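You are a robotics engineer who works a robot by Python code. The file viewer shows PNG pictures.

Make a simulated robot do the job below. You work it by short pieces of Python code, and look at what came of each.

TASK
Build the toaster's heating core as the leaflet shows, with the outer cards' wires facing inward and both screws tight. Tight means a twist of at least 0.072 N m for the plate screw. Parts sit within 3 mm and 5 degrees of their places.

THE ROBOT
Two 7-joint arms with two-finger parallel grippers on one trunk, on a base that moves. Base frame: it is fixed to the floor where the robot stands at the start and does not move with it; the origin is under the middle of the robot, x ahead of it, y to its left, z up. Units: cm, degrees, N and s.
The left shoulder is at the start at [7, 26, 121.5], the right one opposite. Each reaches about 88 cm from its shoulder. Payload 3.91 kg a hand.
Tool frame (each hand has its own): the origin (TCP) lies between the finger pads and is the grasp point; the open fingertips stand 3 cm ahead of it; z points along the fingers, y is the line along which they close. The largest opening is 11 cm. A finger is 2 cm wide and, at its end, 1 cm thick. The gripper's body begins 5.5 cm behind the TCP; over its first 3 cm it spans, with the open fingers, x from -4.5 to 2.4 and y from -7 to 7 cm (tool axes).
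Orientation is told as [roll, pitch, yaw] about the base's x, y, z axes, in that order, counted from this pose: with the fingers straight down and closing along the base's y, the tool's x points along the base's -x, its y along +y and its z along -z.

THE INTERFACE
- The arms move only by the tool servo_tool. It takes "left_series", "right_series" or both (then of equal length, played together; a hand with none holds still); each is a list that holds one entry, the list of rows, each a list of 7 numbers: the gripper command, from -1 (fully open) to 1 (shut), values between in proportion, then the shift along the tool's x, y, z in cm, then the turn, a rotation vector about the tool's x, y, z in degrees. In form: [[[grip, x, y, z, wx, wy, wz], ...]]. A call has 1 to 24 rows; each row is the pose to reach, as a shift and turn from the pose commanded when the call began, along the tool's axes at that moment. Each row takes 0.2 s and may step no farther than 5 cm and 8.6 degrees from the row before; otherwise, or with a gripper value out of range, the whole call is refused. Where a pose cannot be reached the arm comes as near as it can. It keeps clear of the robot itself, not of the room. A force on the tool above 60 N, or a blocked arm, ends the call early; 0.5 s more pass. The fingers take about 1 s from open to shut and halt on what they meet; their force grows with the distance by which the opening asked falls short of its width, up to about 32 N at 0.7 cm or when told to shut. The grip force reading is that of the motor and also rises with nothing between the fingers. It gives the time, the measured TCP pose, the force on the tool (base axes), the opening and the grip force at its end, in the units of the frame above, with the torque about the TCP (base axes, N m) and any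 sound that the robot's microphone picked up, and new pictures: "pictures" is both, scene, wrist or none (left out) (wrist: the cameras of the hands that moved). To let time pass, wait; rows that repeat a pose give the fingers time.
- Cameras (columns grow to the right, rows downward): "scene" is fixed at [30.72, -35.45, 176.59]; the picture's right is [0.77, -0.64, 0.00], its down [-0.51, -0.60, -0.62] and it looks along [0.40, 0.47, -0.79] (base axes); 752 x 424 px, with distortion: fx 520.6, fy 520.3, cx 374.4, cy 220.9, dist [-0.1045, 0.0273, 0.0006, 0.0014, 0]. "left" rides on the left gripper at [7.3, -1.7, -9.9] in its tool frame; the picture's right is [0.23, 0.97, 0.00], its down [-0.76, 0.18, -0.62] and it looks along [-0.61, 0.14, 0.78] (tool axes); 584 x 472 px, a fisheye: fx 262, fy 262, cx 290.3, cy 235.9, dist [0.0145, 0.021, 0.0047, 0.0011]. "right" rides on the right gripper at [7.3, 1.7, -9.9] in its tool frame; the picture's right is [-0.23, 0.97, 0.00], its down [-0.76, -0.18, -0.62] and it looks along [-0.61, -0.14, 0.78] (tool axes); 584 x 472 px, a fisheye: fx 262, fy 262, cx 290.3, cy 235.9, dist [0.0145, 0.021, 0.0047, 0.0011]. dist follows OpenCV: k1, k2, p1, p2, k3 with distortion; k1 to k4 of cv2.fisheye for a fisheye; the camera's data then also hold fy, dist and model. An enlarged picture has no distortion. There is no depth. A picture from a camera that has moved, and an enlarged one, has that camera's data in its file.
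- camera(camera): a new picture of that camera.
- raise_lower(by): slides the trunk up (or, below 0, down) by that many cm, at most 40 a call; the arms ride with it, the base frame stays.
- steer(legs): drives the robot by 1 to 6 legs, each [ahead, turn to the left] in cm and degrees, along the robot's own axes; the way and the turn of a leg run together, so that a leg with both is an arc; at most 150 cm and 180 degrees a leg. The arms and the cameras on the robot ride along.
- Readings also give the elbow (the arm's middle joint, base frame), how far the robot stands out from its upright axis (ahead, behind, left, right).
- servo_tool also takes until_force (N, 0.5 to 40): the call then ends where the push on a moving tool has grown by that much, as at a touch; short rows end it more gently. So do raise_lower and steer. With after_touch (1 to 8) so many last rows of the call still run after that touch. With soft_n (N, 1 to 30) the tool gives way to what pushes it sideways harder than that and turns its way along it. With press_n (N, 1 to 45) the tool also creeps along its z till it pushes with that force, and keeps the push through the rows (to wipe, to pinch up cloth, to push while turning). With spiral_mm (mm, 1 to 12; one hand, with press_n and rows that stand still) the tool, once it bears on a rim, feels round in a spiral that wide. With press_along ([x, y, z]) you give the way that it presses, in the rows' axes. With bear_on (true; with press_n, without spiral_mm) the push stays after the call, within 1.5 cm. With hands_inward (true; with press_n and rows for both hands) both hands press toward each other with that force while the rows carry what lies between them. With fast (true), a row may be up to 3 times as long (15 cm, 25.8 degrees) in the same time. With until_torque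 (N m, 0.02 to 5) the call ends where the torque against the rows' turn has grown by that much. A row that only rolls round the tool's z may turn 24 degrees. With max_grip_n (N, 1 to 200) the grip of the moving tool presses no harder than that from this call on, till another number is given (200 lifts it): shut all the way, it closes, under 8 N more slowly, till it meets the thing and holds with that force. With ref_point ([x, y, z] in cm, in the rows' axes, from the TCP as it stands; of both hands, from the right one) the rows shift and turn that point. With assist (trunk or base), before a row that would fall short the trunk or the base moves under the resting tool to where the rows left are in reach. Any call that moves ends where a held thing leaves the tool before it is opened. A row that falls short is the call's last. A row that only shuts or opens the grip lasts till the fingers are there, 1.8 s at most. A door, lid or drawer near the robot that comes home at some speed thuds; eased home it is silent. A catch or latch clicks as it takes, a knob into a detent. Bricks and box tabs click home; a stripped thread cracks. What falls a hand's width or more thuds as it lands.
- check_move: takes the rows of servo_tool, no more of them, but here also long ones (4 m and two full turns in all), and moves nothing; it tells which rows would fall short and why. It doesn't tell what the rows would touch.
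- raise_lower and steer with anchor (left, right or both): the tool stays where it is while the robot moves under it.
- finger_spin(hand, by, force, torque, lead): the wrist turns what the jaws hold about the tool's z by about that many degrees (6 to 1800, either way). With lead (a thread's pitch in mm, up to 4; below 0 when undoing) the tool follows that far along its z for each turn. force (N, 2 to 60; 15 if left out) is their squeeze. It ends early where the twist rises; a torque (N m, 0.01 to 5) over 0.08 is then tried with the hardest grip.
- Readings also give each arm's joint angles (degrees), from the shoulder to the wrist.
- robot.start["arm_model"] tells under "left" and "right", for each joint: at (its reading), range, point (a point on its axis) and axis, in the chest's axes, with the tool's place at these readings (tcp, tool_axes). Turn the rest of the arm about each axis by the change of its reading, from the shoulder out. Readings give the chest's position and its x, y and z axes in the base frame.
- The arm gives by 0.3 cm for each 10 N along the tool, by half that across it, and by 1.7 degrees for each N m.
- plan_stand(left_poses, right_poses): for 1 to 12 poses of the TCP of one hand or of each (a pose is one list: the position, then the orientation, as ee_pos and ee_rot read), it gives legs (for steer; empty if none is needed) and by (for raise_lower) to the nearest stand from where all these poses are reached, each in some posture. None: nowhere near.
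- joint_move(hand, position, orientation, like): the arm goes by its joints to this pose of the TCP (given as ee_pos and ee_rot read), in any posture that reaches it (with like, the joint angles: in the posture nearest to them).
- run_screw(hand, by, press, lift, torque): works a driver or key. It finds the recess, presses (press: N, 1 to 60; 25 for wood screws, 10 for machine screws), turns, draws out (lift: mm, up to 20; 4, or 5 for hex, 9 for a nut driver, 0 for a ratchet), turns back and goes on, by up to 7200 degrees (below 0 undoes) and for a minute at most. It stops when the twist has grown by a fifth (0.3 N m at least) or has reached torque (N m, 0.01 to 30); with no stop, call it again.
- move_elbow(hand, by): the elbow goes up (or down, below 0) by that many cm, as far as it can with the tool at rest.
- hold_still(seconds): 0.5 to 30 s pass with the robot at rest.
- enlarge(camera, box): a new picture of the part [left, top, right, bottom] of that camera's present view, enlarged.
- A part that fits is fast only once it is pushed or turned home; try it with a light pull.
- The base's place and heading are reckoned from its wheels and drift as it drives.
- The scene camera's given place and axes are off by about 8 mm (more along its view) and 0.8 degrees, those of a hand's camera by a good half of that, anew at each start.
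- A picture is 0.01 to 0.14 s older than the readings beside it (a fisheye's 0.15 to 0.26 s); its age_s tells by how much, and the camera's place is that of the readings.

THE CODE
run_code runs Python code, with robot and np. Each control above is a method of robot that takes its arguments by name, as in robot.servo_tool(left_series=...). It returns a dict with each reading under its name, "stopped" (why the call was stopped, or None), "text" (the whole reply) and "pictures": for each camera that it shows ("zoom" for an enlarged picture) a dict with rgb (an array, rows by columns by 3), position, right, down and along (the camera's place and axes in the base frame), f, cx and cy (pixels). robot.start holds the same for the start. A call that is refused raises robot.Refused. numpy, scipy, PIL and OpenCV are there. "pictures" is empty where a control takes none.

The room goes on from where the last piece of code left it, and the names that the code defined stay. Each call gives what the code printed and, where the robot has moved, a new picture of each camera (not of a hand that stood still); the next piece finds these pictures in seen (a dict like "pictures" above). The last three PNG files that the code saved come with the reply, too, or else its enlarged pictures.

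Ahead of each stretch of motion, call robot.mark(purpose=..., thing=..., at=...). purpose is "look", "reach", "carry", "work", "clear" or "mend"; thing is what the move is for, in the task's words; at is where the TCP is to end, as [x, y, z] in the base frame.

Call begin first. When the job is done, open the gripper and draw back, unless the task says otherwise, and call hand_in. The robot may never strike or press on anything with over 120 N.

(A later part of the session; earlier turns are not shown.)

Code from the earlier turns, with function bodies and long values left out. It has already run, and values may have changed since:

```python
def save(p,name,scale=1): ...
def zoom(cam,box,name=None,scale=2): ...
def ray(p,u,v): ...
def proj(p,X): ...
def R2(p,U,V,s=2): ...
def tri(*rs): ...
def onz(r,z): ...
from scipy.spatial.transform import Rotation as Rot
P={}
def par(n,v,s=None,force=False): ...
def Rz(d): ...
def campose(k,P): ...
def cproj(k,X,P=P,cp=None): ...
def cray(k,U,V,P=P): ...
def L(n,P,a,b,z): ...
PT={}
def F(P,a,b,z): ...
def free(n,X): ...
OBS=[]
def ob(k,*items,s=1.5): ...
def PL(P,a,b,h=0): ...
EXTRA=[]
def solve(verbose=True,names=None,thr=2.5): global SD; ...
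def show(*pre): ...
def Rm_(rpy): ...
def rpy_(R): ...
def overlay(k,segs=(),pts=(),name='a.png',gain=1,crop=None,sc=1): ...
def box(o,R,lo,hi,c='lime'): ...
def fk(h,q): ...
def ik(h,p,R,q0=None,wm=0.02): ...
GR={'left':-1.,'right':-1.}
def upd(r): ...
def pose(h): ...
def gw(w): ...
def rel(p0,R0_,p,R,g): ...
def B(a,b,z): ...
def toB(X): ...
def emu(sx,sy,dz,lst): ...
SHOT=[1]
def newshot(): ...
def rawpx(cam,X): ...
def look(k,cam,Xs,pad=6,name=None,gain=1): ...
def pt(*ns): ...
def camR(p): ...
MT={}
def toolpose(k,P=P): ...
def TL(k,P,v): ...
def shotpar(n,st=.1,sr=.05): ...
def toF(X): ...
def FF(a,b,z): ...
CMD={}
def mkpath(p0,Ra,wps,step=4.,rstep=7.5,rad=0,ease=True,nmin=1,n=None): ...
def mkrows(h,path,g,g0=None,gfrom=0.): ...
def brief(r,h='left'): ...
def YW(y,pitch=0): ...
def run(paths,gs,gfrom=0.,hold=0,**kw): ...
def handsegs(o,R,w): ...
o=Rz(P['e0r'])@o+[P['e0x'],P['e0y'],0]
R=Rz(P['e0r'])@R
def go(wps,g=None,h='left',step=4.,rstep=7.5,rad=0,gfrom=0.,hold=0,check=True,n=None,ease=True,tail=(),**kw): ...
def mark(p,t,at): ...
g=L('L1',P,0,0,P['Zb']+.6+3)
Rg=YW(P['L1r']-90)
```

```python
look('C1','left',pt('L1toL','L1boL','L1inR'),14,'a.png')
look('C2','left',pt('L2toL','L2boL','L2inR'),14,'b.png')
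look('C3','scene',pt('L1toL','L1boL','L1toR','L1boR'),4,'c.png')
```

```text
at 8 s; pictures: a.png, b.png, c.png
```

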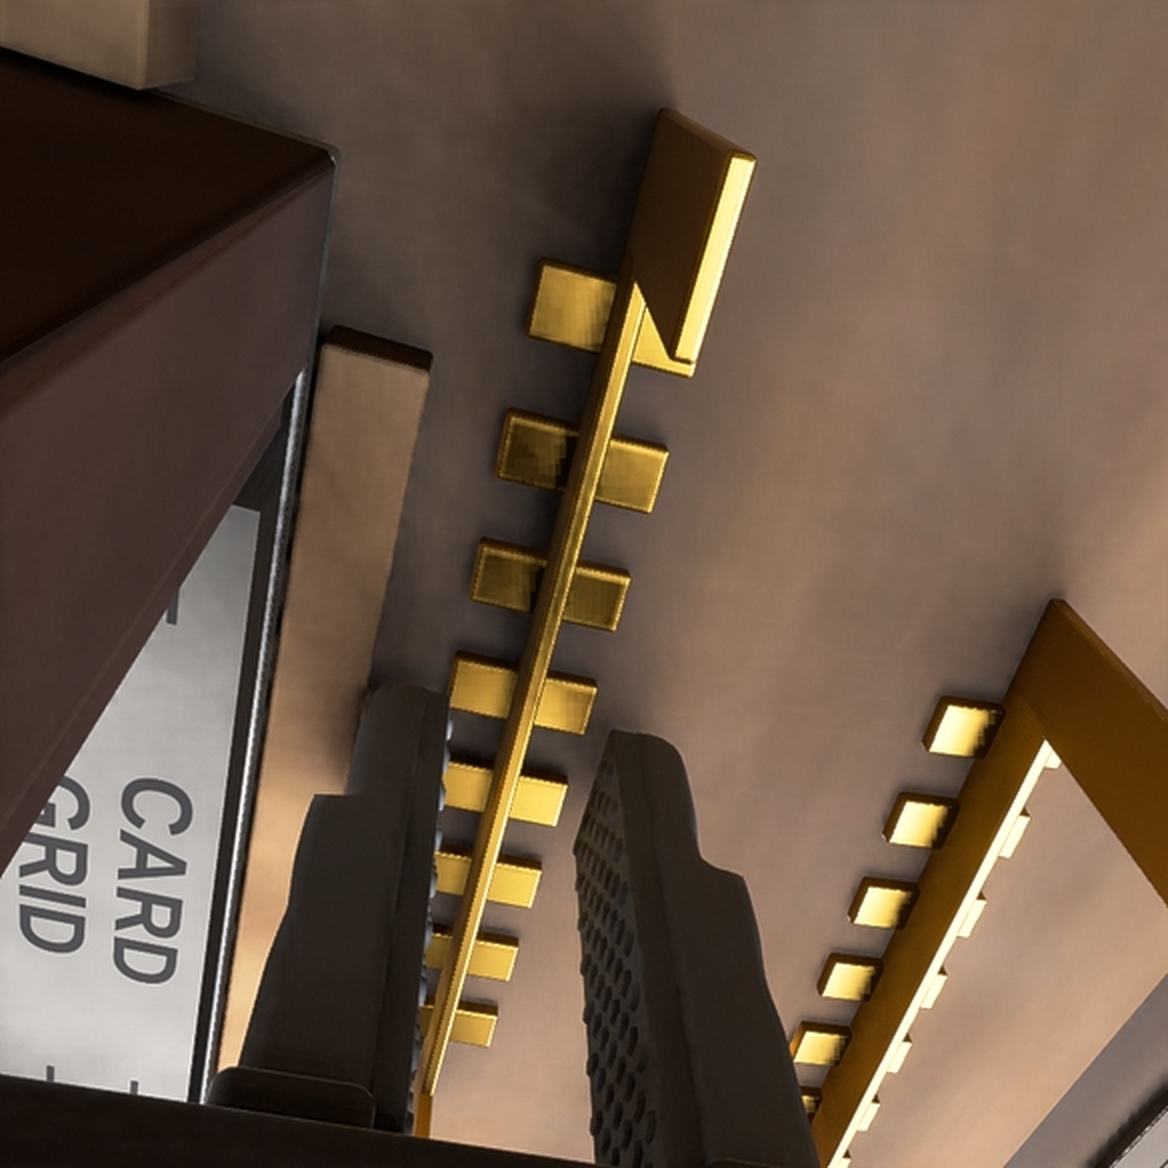

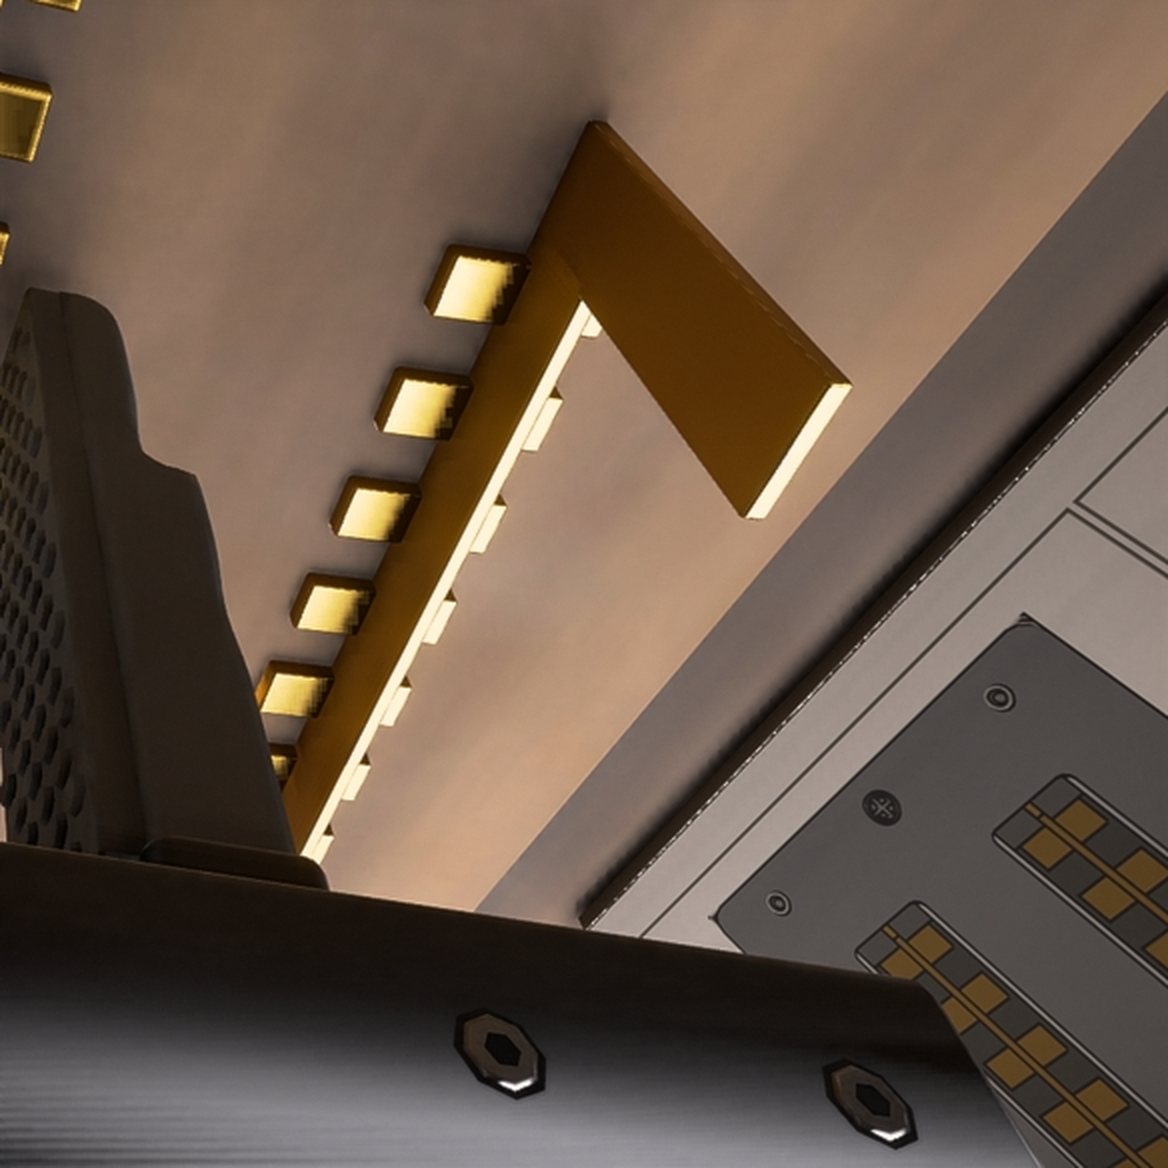

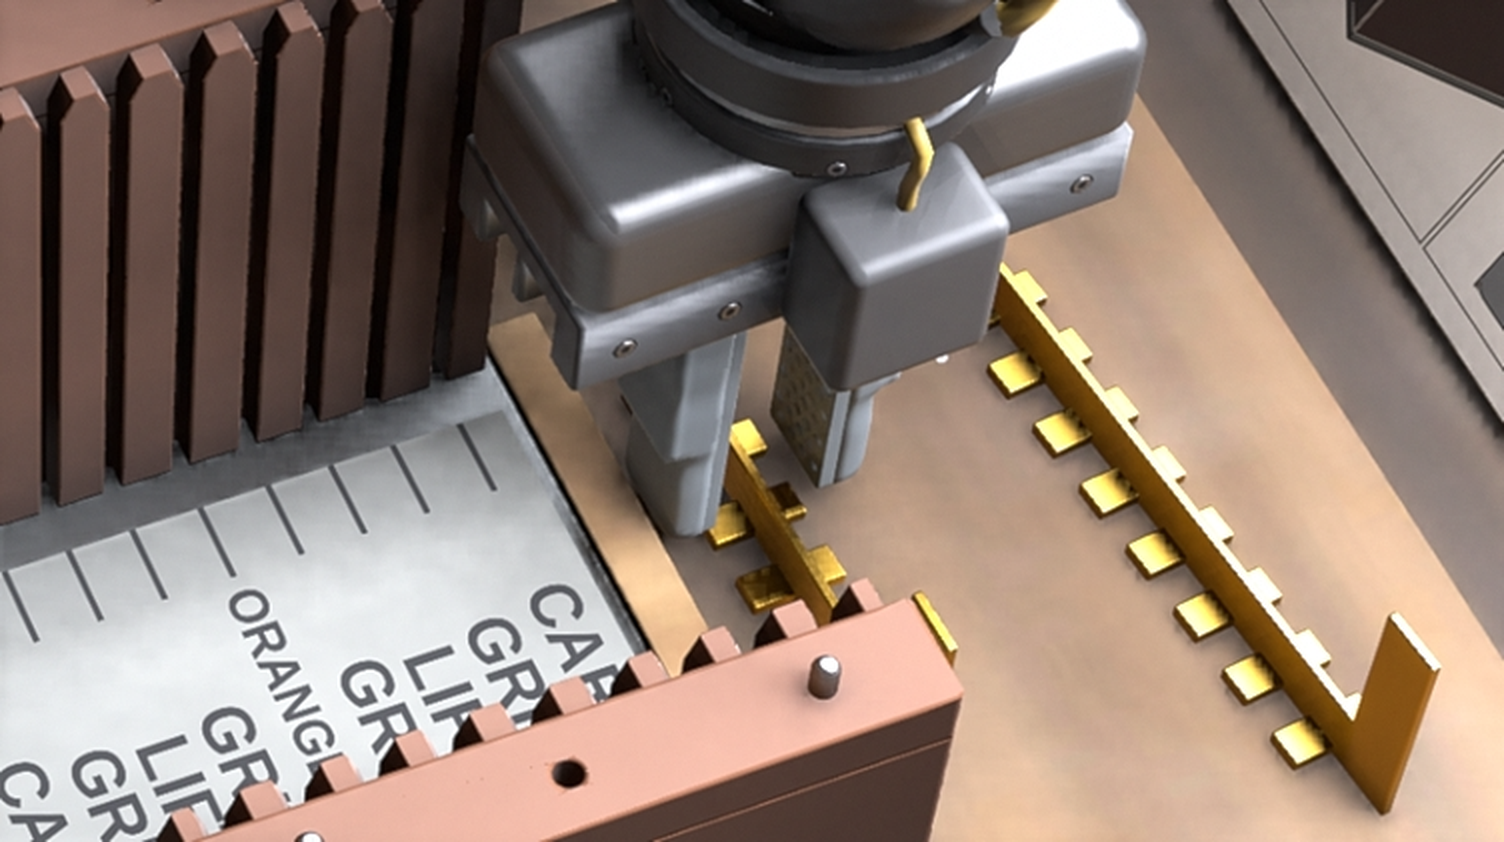

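```python
shotpar(3)
ob('C1',('L1toL',742,155),('L1tiL',683,362),('L1inL',642,288),('L1inR',427,1093),('L1boL',661,109),('L2boL',1054,600),('L2inL',1048,741),('tickL4',172,624),s=2)
ob('C2',('L2toL',842,384),('L2tiL',753,518),('L2inL',586,302),('L2boL',591,121),s=2)
PT['tipC']=lambda P:TL('C1',P,[-P['fw'],1.02+.02,P['fz']])
ob('C3',('tipC',819,489),s=3)
for n,v in dict(hsx=-2.2,hsy1=2.4,hsy2=4.3,hsz=-6.2).items(): par(n,v,.5)
def handpts(k,tag):
    for n,sg,yy in(('a',-1,'hsy2'),('b',-1,'hsy1'),('d',1,'hsy2')):
        PT[tag+n]=lambda P,sg=sg,yy=yy,k=k:TL(k,P,[P['hsx'],sg*P[yy],P['hsz']])
handpts('B1','hB');handpts('C1','hC')
ob('B3',('hBa',629,643),('hBb',716,614),('hBd',1013,515));ob('C3',('hCa',625,347),('hCb',730,310),('hCd',1081,183),('holeR',570,773),('pinRf',828,663))
solve();show('left','F','Z','B','L','s2','s3','hs')
o,R=toolpose('C1');print(toF(o),rpy_(R),'cmd',toF(CMD['left'][0]))
for n in('L1toL','L1toR','L1inL','L1inR','L1boL'): print(n,R.T@(PT[n](P)-o))
```

```text
rms 0.6004167165853894
  big ('A6', 'pinLn', 903, 825, 1.5) [ 2.92 -2.51]
  big ('C1', 'L1inL', 642, 288, 2) [ 0.02 -9.11]
left_t0=0.11±0.02; left_r0=0.10±0.04; left_t1=-0.28±0.02; left_r1=-0.09±0.07; left_t2=-0.75±0.06; left_r2=0.05±0.07; Fx=71.80±0.06; Fy=4.09±0.06; Fr=-18.70±0.09; Zt=97.16±0.08; Zf=84.63±0.11; Zb=83.65±0.11; Bh=8.73±0.02; Bi=7.68±0.02; Bo=9.71±0.03; Bt=4.34±0.01; LL=7.57±0.02; LH=4.93±0.03; LW=1.34±0.01; Lb=1.31±0.03; L1x=82.39±0.05; L1y=3.99±0.06; L1r=-16.66±0.11; L2x=88.20±0.06; L2y=-1.75±0.06; L2r=-12.27±0.11; s2_t0=-0.04±0.06; s2_r0=-0.07±0.05; s2_t1=0.04±0.06; s2_r1=0.02±0.04; s2_t2=-0.06±0.05; s2_r2=0.00±0.04; s3_t0=-0.01±0.06; s3_r0=0.02±0.05; s3_t1=0.00±0.06; s3_r1=0.01±0.05; s3_t2=0.11±0.09; s3_r2=0.03±0.05; hsx=-2.27±0.05; hsy1=2.54±0.03; hsy2=4.61±0.02; hsz=-6.35±0.07
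[10.19  3.23 87.4 ] [  -0.05    0.18 -106.64] cmd [10.07  3.31 87.32]
L1toL [ 7.65 -0.13 -1.15]
L1toR [-7.5  -0.14 -1.2 ]
L1inL [ 6.3  -0.13  2.46]
L1inR [-6.17 -0.13  2.42]
L1boL [ 7.63 -0.22  3.78]
at 8 s; pictures: none, as the robot has not moved
```

```python
def grip(g,h='left',n=1,**kw):
    r=upd(robot.servo_tool(**{h+'_series':[[[g,0,0,0,0,0,0]]*n]},**kw));GR[h]=g;newshot();brief(r,h);return r
r=grip(1.)
if 0.0<=r['left_width']<0.4 and r['stopped'] is None:
    p0,Ra=CMD['left'];Rf=YW(P['Fr']-90)
    zt=P['Zt']+0.7+3.78
    tgt=FF(2.7-0.05,0,zt)
    mark('carry','first lift',FF(2.7,0,P['Zf']+3.78))
    r=go([(p0+[0,0,zt+1.3-p0[2]],Ra),(tgt+[0,0,1.3],Rf),(tgt,Rf)],step=3.2,rad=[2.5,1.5])
    print(toF(tgt))
```

```text
t 8.3 stopped: None | pos [10.18  3.09 87.44] rot [-0.1, 0.0, -106.4] F [-0.8, 0.1, -0.1] T [-0.04, 0.0, 0.0] w 0.12 gf 31.7 q [100.1, 24.0, -126.2, 90.9, -57.9, 8.8, 68.0] chest z 121.34
   > left_mean force: [0.26, 0.05, 0.11]
   > right_mean force: [0.0, 0.09, -0.11]
   > left joints allow a turn about the tool's z of: [240.0, -110.0]
t 10.6 stopped: None | pos [  2.5   -0.02 101.76] rot [-0.1, -0.1, -108.9] F [0.1, -0.2, -0.9] T [0.0, 0.0, -0.02] w 0.12 gf 31.8 q [116.3, 28.0, -116.6, 115.0, -68.0, 15.3, 83.9] chest z 121.65
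   > left joints allow a turn about the tool's z of: [260.0, -90.0]
[  2.65  -0.   101.64]
at 11 s; pictures: scene, left
```

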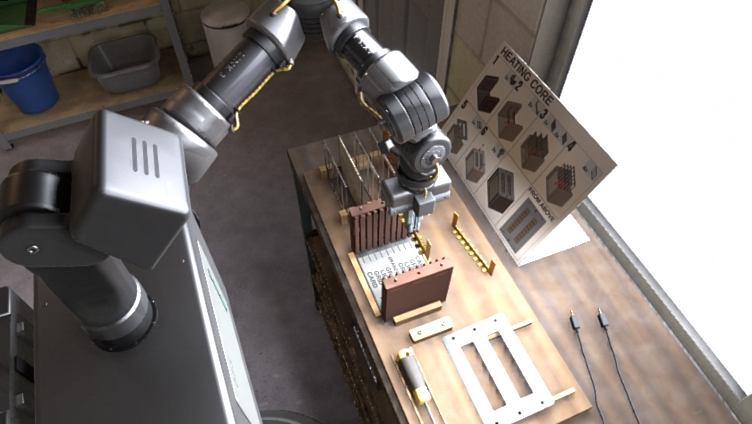

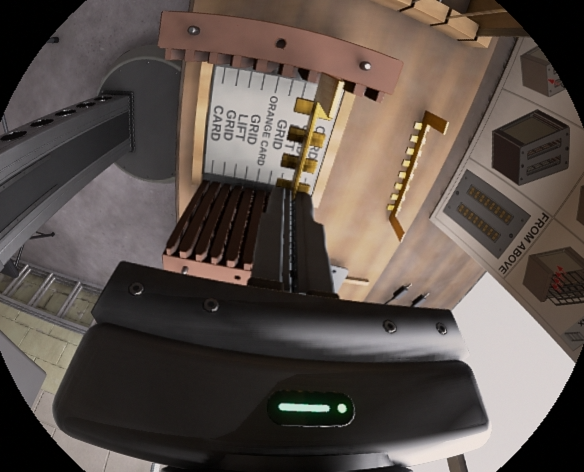

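```python
print(SHOT)
look('D1','left',[FF(-1,9.5,P['Zt']),FF(5.5,9.5,P['Zt']),FF(2.7,4,P['Zt'])],6,'a.png',1.3)
look('D2','scene',[FF(-1,-9.5,P['Zt']),FF(6.5,-9.5,P['Zt']),FF(2.7,-3,P['Zt']+3)],4,'b.png')
look('D3','left',[FF(-5.5,-8.7,P['Zt']),FF(0,-8.7,P['Zt']),FF(-5.4,4.4,P['Zf']),FF(2.7,4.4,P['Zf'])],8,'c.png',1.2)
```

```text
[5]
at 11 s; pictures: a.png, b.png, c.png
```

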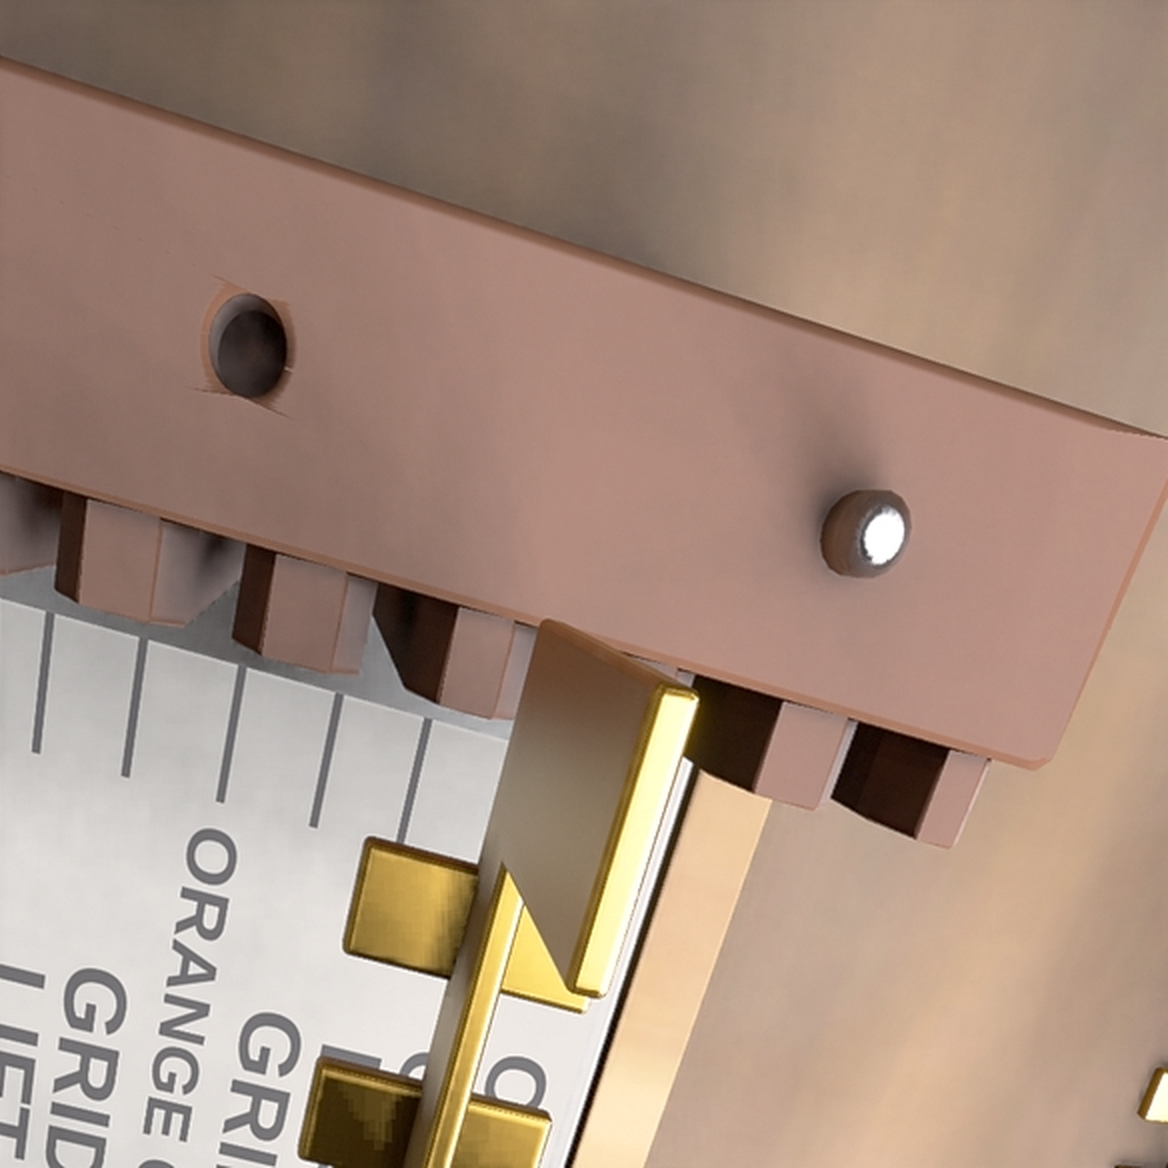

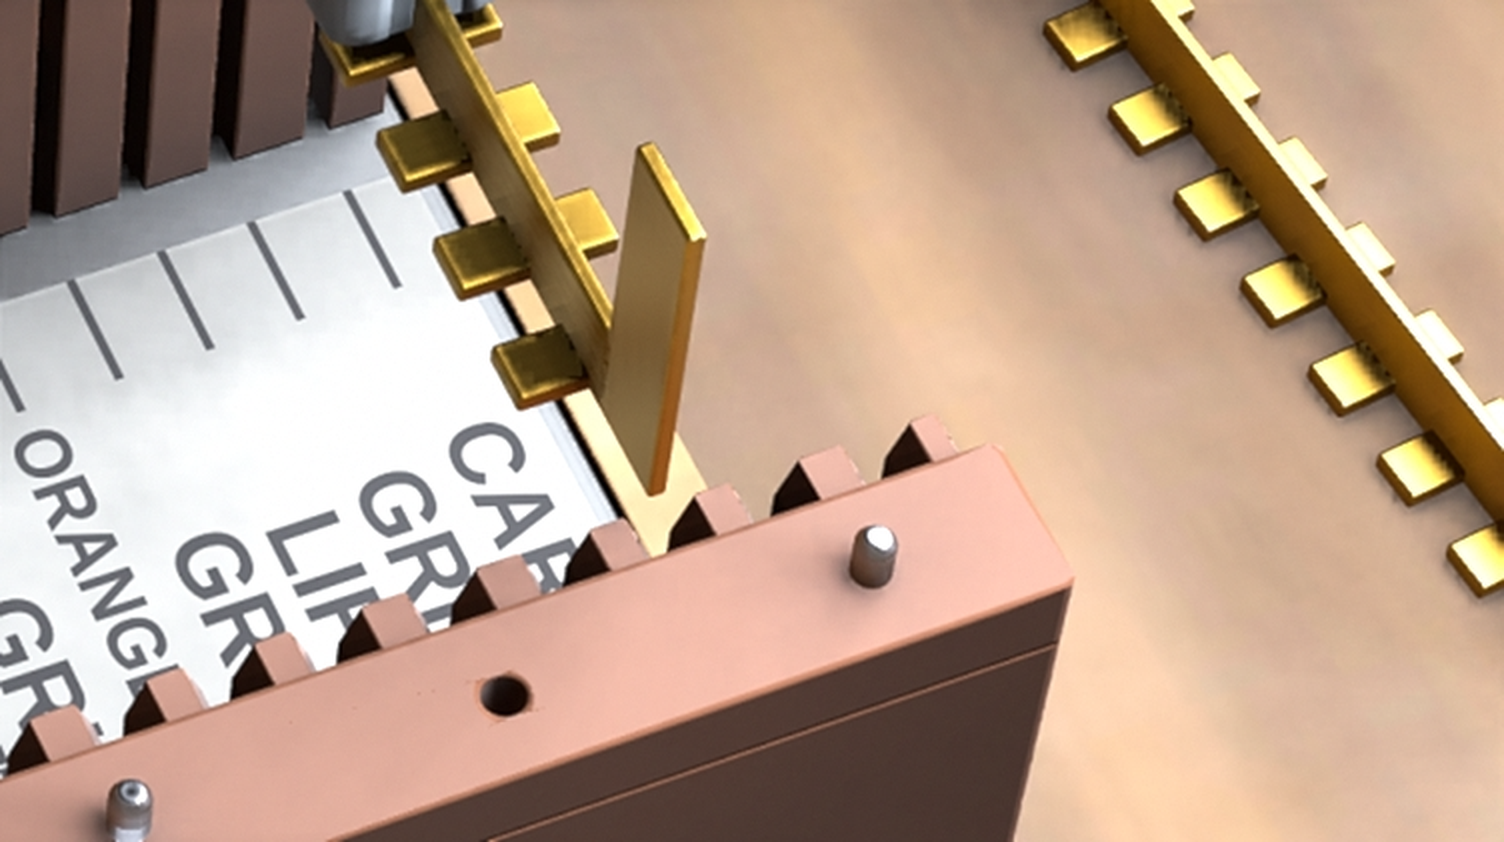

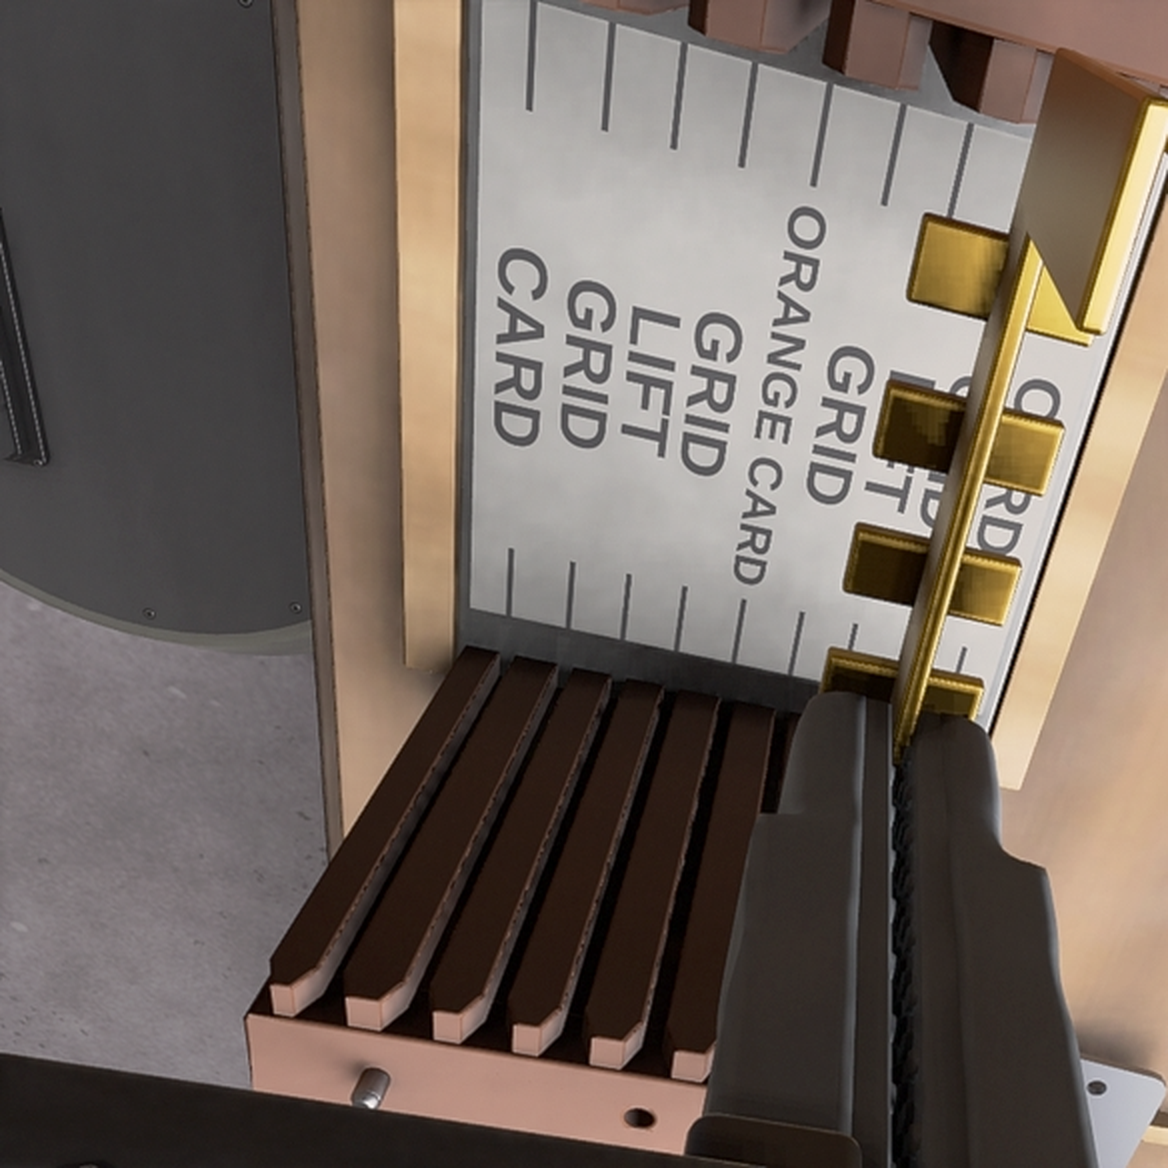

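```python
shotpar(5)
LOBS=[]
def lob(k,a,b,pts,s=1.5):
    for U,V in pts: LOBS.append((k,a,b,U,V,s))
def lres(Q):
    r=[];c={}
    for k,a,b,U,V,s in LOBS:
        if (k,a,b) not in c: c[(k,a,b)]=cproj(k,[PT[a](Q),PT[b](Q)],Q)
        A,Bb=c[(k,a,b)];d=(Bb-A)/np.linalg.norm(Bb-A)
        r.append((d[0]*(V-A[1])-d[1]*(U-A[0]))/s)
    return r
EXTRA[:]=[lres]
def held(n,k,x0,z0):
    # part frame in tool: origin bottom centre; a = tool y, b = tool x, up = -tool z
    par(n+'x',x0,.15);par(n+'y',0,.03);par(n+'z',z0,.1);par(n+'rx',0,.5);par(n+'ry',0,.7);par(n+'rz',0,.2)
    def f(P,a,b,h,k=k):
        v=Rot.from_rotvec(np.radians([P[n+'rx'],P[n+'ry'],P[n+'rz']])).as_matrix()@np.array([b,a,-h+P[n+'z']-2.7])+[P[n+'x'],P[n+'y'],2.7]
        return TL(k,P,v)
    return f
def liftpts(n,f):
    for s,sn in((1,'L'),(-1,'R')):
        PT[n+'to'+sn]=lambda P,s=s:f(P,0,s*P['LL'],P['LH'])
        PT[n+'ti'+sn]=lambda P,s=s:f(P,0,s*(P['LL']-P['LW']),P['LH'])
        PT[n+'bo'+sn]=lambda P,s=s:f(P,-.1,s*P['LL'],0)
        PT[n+'bm'+sn]=lambda P,s=s:f(P,0,s*P['LL'],0)
H1=held('H1','D1',.07,3.78);liftpts('H1',H1)
ob('D1',('holeL',248,345),('pinLf',882,535),('tickL-2',37,752),('tickL-1',126,776),('tickL0',221,801),('tickL1',314,827),('H1toL',681,690),('H1tiL',588,996),('H1boL',541,619),s=2)
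lob('D1','ciLn','ciLf',[(0,473),(160,518),(347,572),(458,605),(782,701),(948,746)],s=3)
ob('D2',('holeR',505,695),('pinRf',879,539),('H1tiR',647,145),('H1toR',696,238),('H1bmR',656,494),('tickL4',398,286),('tickL3',301,318),('tickL2',211,349),('tickL1',120,378),s=2)
lob('D2','ciRn','ciRf',[(95,746),(430,632),(755,520),(955,455)],s=3)
ob('D3',('holeR',640,1118),('pinRn',365,1098),('tickL-4',529,110),('tickL-3',605,130),('tickL-2',674,149),('tickL-1',742,167),('tickL0',814,186),('tickR-4',512,548),('tickR-3',573,561),('tickR-2',629,574),('tickR-1',684,586),('tickR0',744,599),('tickR1',802,612),s=1.5)
OBS[:]=[o for o in OBS if not (o[0]=='C1' and o[1]=='L1inL')]
import time;t0=time.time()
solve();print(time.time()-t0);show('left','F','Z','B','L','S','s5','H1');print(np.round(lres(P),1))
o,R=toolpose('D1');print(toF(o),rpy_(R),'cmd',toF(CMD['left'][0]))
for n in('H1bmL','H1bmR','H1toL','H1toR'): print(n,toF(PT[n](P)))
```

```text
rms 0.6189768853354538
  big ('A6', 'pinLn', 903, 825, 1.5) [ 2.79 -2.6 ]
  big ('D3', 'pinRn', 365, 1098, 1.5) [0.18 8.17]
28.651203393936157
left_t0=0.10±0.02; left_r0=0.12±0.03; left_t1=-0.29±0.02; left_r1=-0.06±0.06; left_t2=-0.69±0.06; left_r2=0.04±0.06; Fx=71.84±0.05; Fy=4.10±0.05; Fr=-18.72±0.08; Zt=97.12±0.07; Zf=84.61±0.10; Zb=83.61±0.10; Bh=8.72±0.02; Bi=7.67±0.02; Bo=9.70±0.03; Bt=4.33±0.01; S1=1.40±0.01; S2=2.71±0.01; S3=4.01±0.01; S4=5.41±0.02; LL=7.56±0.02; LH=4.94±0.03; LW=1.34±0.01; Lb=1.32±0.03; L1x=82.42±0.05; L1y=4.00±0.05; L1r=-16.67±0.10; L2x=88.22±0.05; L2y=-1.75±0.06; L2r=-12.30±0.11; s5_t0=-0.08±0.05; s5_r0=0.08±0.05; s5_t1=-0.04±0.05; s5_r1=-0.05±0.04; s5_t2=-0.01±0.05; s5_r2=0.08±0.05; H1x=0.09±0.03; H1y=-0.01±0.02; H1z=3.61±0.06; H1rx=0.35±0.17; H1ry=-0.00±0.13; H1rz=0.11±0.11
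[ 0.1 -0.3 -0.3  0.   0.8 -0.1 -0.2 -0.3 -0.8  0.1]
[  2.44   0.09 101.58] [  -0.02    0.04 -108.81] cmd [  2.62  -0.02 101.64]
H1bmL [ 2.45  7.75 97.97]
H1bmR [ 2.4  -7.38 97.97]
H1toL [  2.48   7.74 102.91]
H1toR [  2.43  -7.39 102.91]
at 11 s; pictures: none, as the robot has not moved
```

```python
OBS[:]=[o for o in OBS if not (o[0]=='D3' and o[1]=='pinRn')]
def dF(a,b,z): return Rz(P['Fr'])@np.array([a,b,z])
def nudge(a,b,z,yaw=0,**kw):
    p0,Ra=CMD['left'];return go([(p0+dF(a,b,z),Rz(yaw)@Ra)],**kw)
r=nudge(.28,-.18,-.65,yaw=-.1)
def lsolve(names,views,verbose=True):
    ob_=[o for o in OBS if o[0] in views];lo_=[o for o in LOBS if o[0] in views]
    so,sl=OBS[:],LOBS[:];OBS[:]=ob_;LOBS[:]=lo_
    try:
        sd=dict(SD);solve(verbose,names=names);sd.update(SD);SD.update(sd)
        if lo_ and verbose: print('line res',np.round(lres(P),1))
    finally: OBS[:]=so;LOBS[:]=sl
def sn(n): return [f's{n}_{c}{i}' for c in 'tr' for i in range(3)]
look('E1','left',[FF(-1,9.5,P['Zt']),FF(5.5,9.5,P['Zt']),FF(2.7,4,P['Zt'])],6,'a.png',1.3)
look('E2','scene',[FF(-1,-9.5,P['Zt']),FF(6.5,-9.5,P['Zt']),FF(2.7,-3,P['Zt']+3)],4,'b.png');print(SHOT)
```

```text
t 11.3 stopped: None | pos [  2.92  -0.24 101.1 ] rot [-0.1, -0.1, -108.8] F [-0.2, 0.5, -0.2] T [0.01, -0.01, 0.02] w 0.12 gf 32.0 q [115.3, 27.4, -116.8, 113.9, -67.7, 14.7, 83.4] chest z 121.65
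   > left joints allow a turn about the tool's z of: [260.0, -90.0]
[6]
at 11 s; pictures: scene, left, a.png, b.png
```

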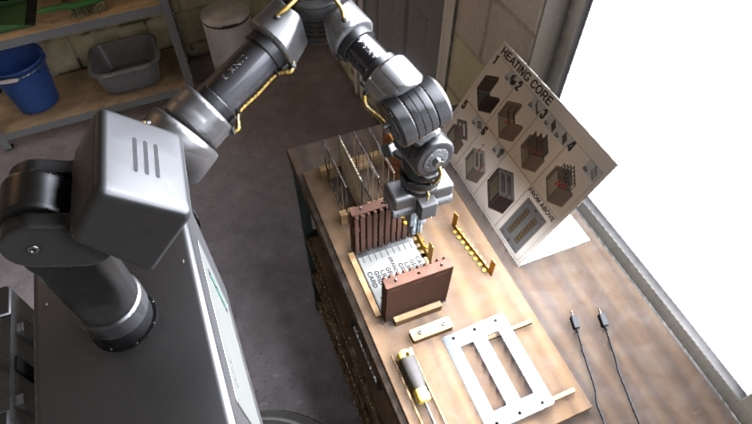

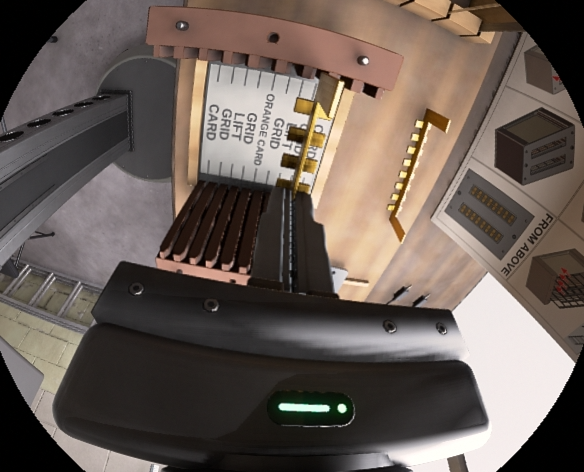

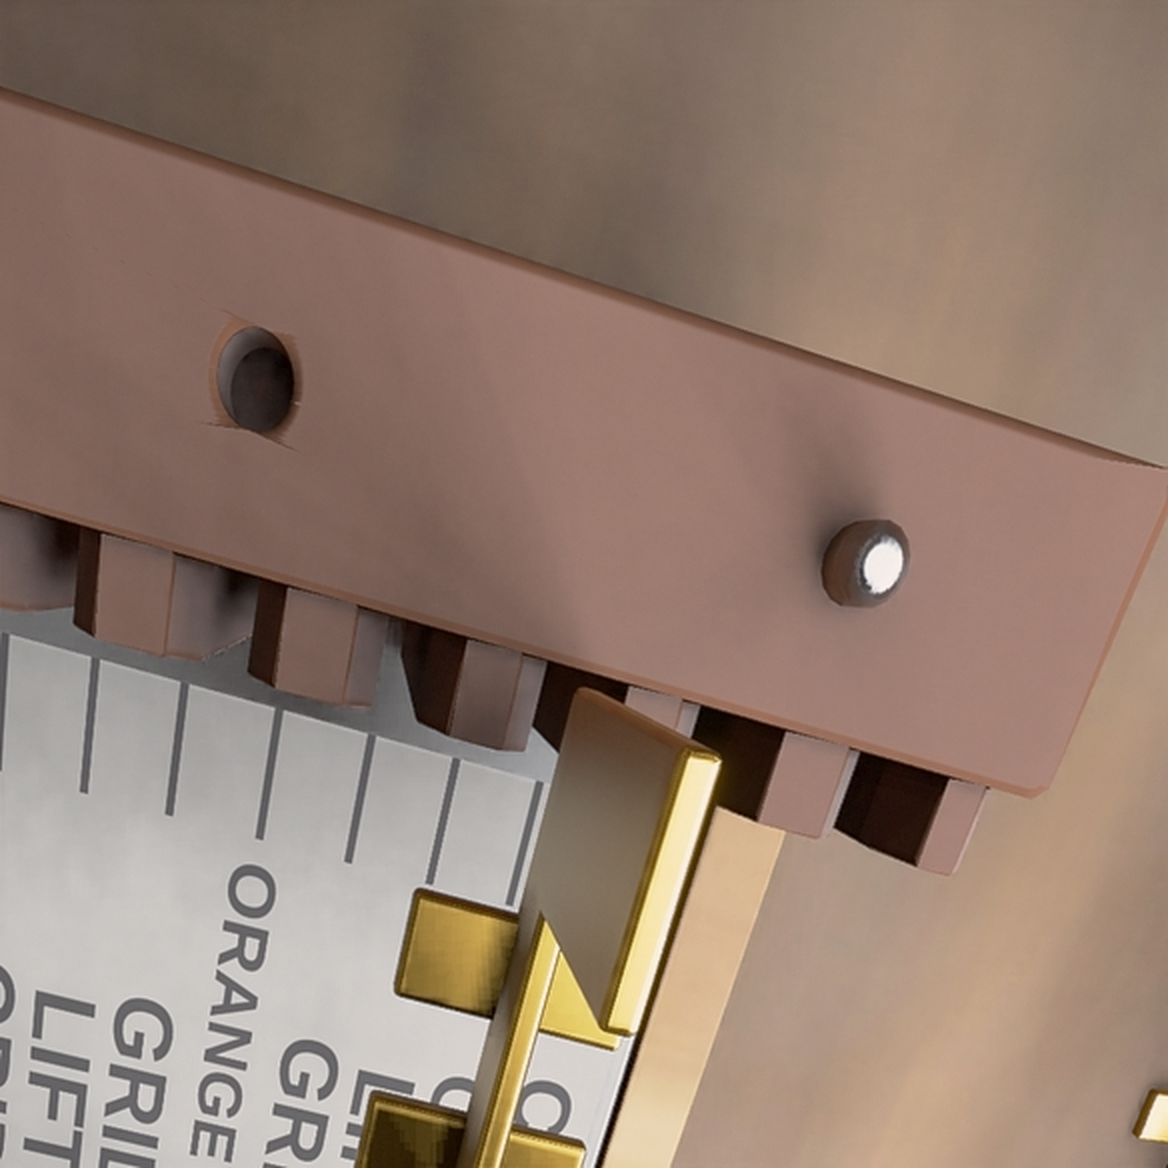

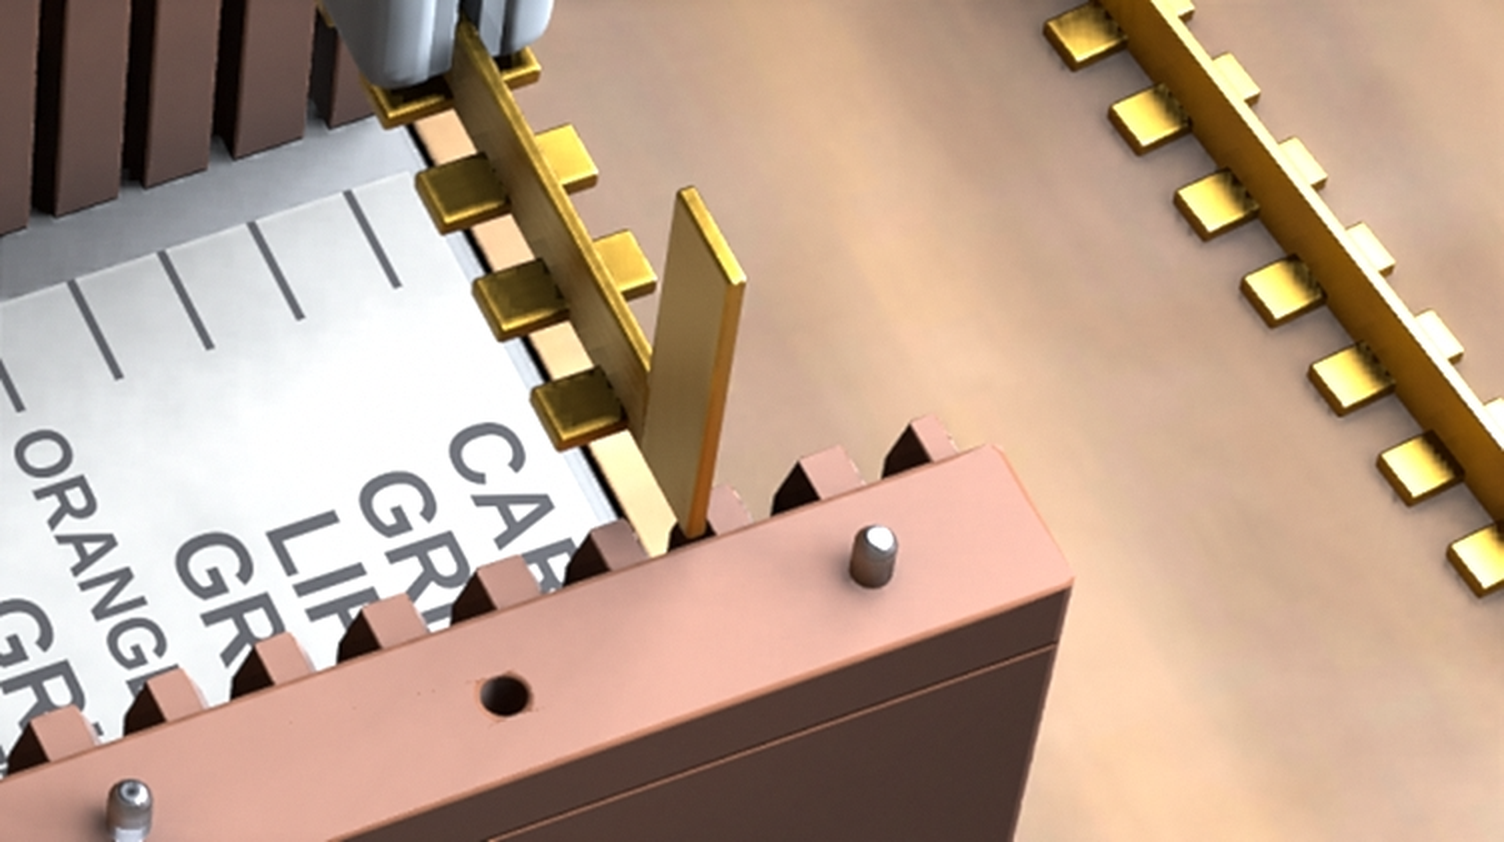

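```python
shotpar(6)
liftpts('H1e',lambda P,a,b,h:H1(P,a,b,h,k='E1'))
ob('E1',('holeL',255,378),('pinLf',881,566),('tickL-3',84,792),('tickL-2',170,816),('tickL-1',260,839),('tickL0',348,862),('tickL1',430,884),('H1etoL',704,753),('H1etiL',617,1033),('H1eboL',579,686),s=2)
OBS[:]=[o for o in OBS if not (o[0]=='E1' and o[1].startswith('tick'))]
ob('E1',('tickL-2',84,792),('tickL-1',170,816),('tickL0',260,839),('tickL1',348,862),('tickL2',430,884),s=2)
lob('E1','ciLn','ciLf',[(0,502),(174,552),(359,606),(467,639),(783,731),(948,776)],s=3)
ob('E2',('H1etiR',687,188),('H1etoR',736,283),('H1ebmR',696,536),s=2)
lsolve(sn(6),('E1','E2'))
o,R=toolpose('E1');print(toF(o),rpy_(R),'cmd',toF(CMD['left'][0]))
for n in('H1ebmL','H1ebmR'): print(n,toF(PT[n](P)))
```

```text
rms 1.137686968788675
  big ('E2', 'H1etiR', 687, 188, 2) [-6.09 -0.52]
  big ('E2', 'H1ebmR', 696, 536, 2) [-6.9  -2.45]
line res [ 1.   0.6  0.6  1.   0.8 -0.3]
[  2.84  -0.09 100.81] [  -0.11   -0.04 -108.75] cmd [  2.9   -0.2  100.99]
H1ebmL [ 2.83  7.55 97.19]
H1ebmR [ 2.8  -7.58 97.2 ]
at 11 s; pictures: none, as the robot has not moved
```

```python
p0,Ra=CMD['left']
r=go([(p0+dF(-.07,0,-.9),Ra),(p0+dF(-.07,0,-12.85),Ra)],step=1.0,until_force=4)
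print(P['Zf']+3.65)
```

```text
t 17.4 stopped: stopped in row 15 (left hand): the force on the tool changed by as much as was asked; the commanded pose now lies on the row's line, as far along as the tool got | pos [ 2.9  -0.15 88.37] rot [-0.1, -0.1, -108.8] F [-0.2, 1.1, 0.2] T [0.07, 0.02, 0.01] w 0.12 gf 32.1 q [100.7, 25.2, -122.7, 108.8, -60.4, 0.6, 80.3] chest z 121.76
   > left joints allow a turn about the tool's z of: [260.0, -90.0]
   > stopped in row 15 (left hand): the force on the tool changed by as much as was asked; the commanded pose now lies on the row's line, as far along as the tool got
88.26243580092537
at 17 s; pictures: scene, left
```

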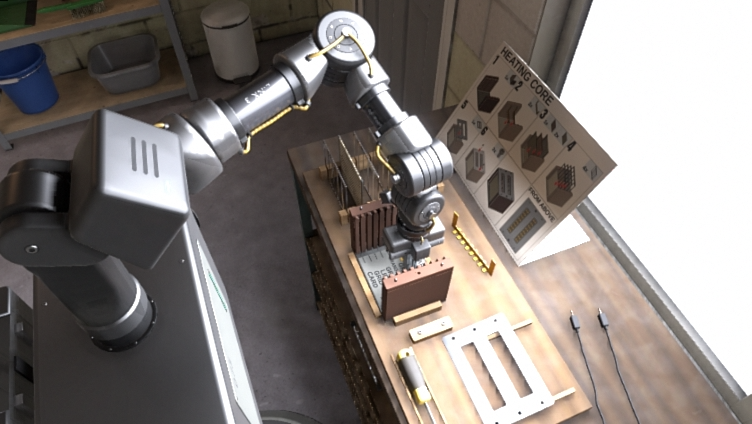

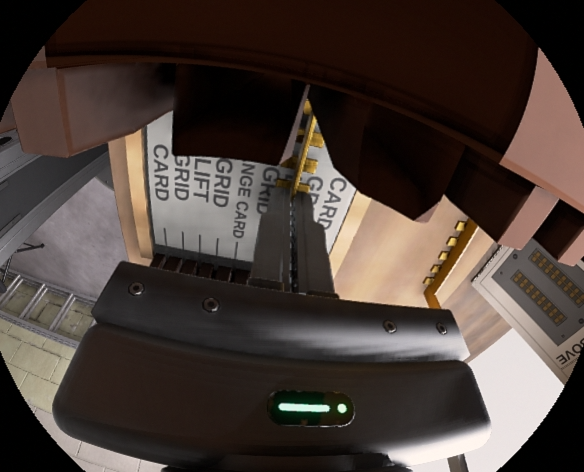

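```python
pc=p0+dF(-.07,0,0);pc[2]=88.33;CMD['left']=(pc,Ra)
mark('clear','first lift',pc+[0,0,3])
r=grip(gw(2.0))
g=L('L2',P,-.08,-1.25,P['Zb']+3.65);Rg=YW(P['L2r']-90)
mark('reach','second lift',g)
r=go([(pc+[0,0,4.5],Ra),(g+[0,0,5.5],Rg),(g,Rg)],step=3.2,rad=[2.2,2.5])
look('G1','left',pt('L2toL','L2boL','L2inR'),14,'a.png')
look('G2','scene',[FF(2.7,7.5,P['Zf']+5),FF(2.7,0,P['Zf']),FF(18,-8,P['Zb']),FF(-3,0,P['Zf'])],4,'b.png');print(SHOT)
```

```text
t 17.9 stopped: None | pos [ 2.93 -0.18 88.36] rot [-0.1, -0.1, -108.8] F [-0.3, 0.3, -0.3] T [-0.02, 0.01, -0.01] w 2.0 gf 0.1 q [100.7, 25.2, -122.7, 108.8, -60.4, 0.6, 80.3] chest z 121.76
   > left_mean force: [-0.07, 0.5, 0.46]
   > right_mean force: [-0.17, 0.17, -0.19]
   > left joints allow a turn about the tool's z of: [260.0, -90.0]
t 20.2 stopped: None | pos [17.52 -1.53 87.24] rot [-0.2, -0.2, -102.2] F [0.6, 0.1, -0.5] T [-0.01, 0.0, 0.0] w 2.0 gf 0.1 q [95.6, 11.5, -125.2, 65.6, -60.3, 18.7, 63.2] chest z 121.61
   > left joints allow a turn about the tool's z of: [250.0, -120.0]
[9]
at 20 s; pictures: scene, left, a.png, b.png
```

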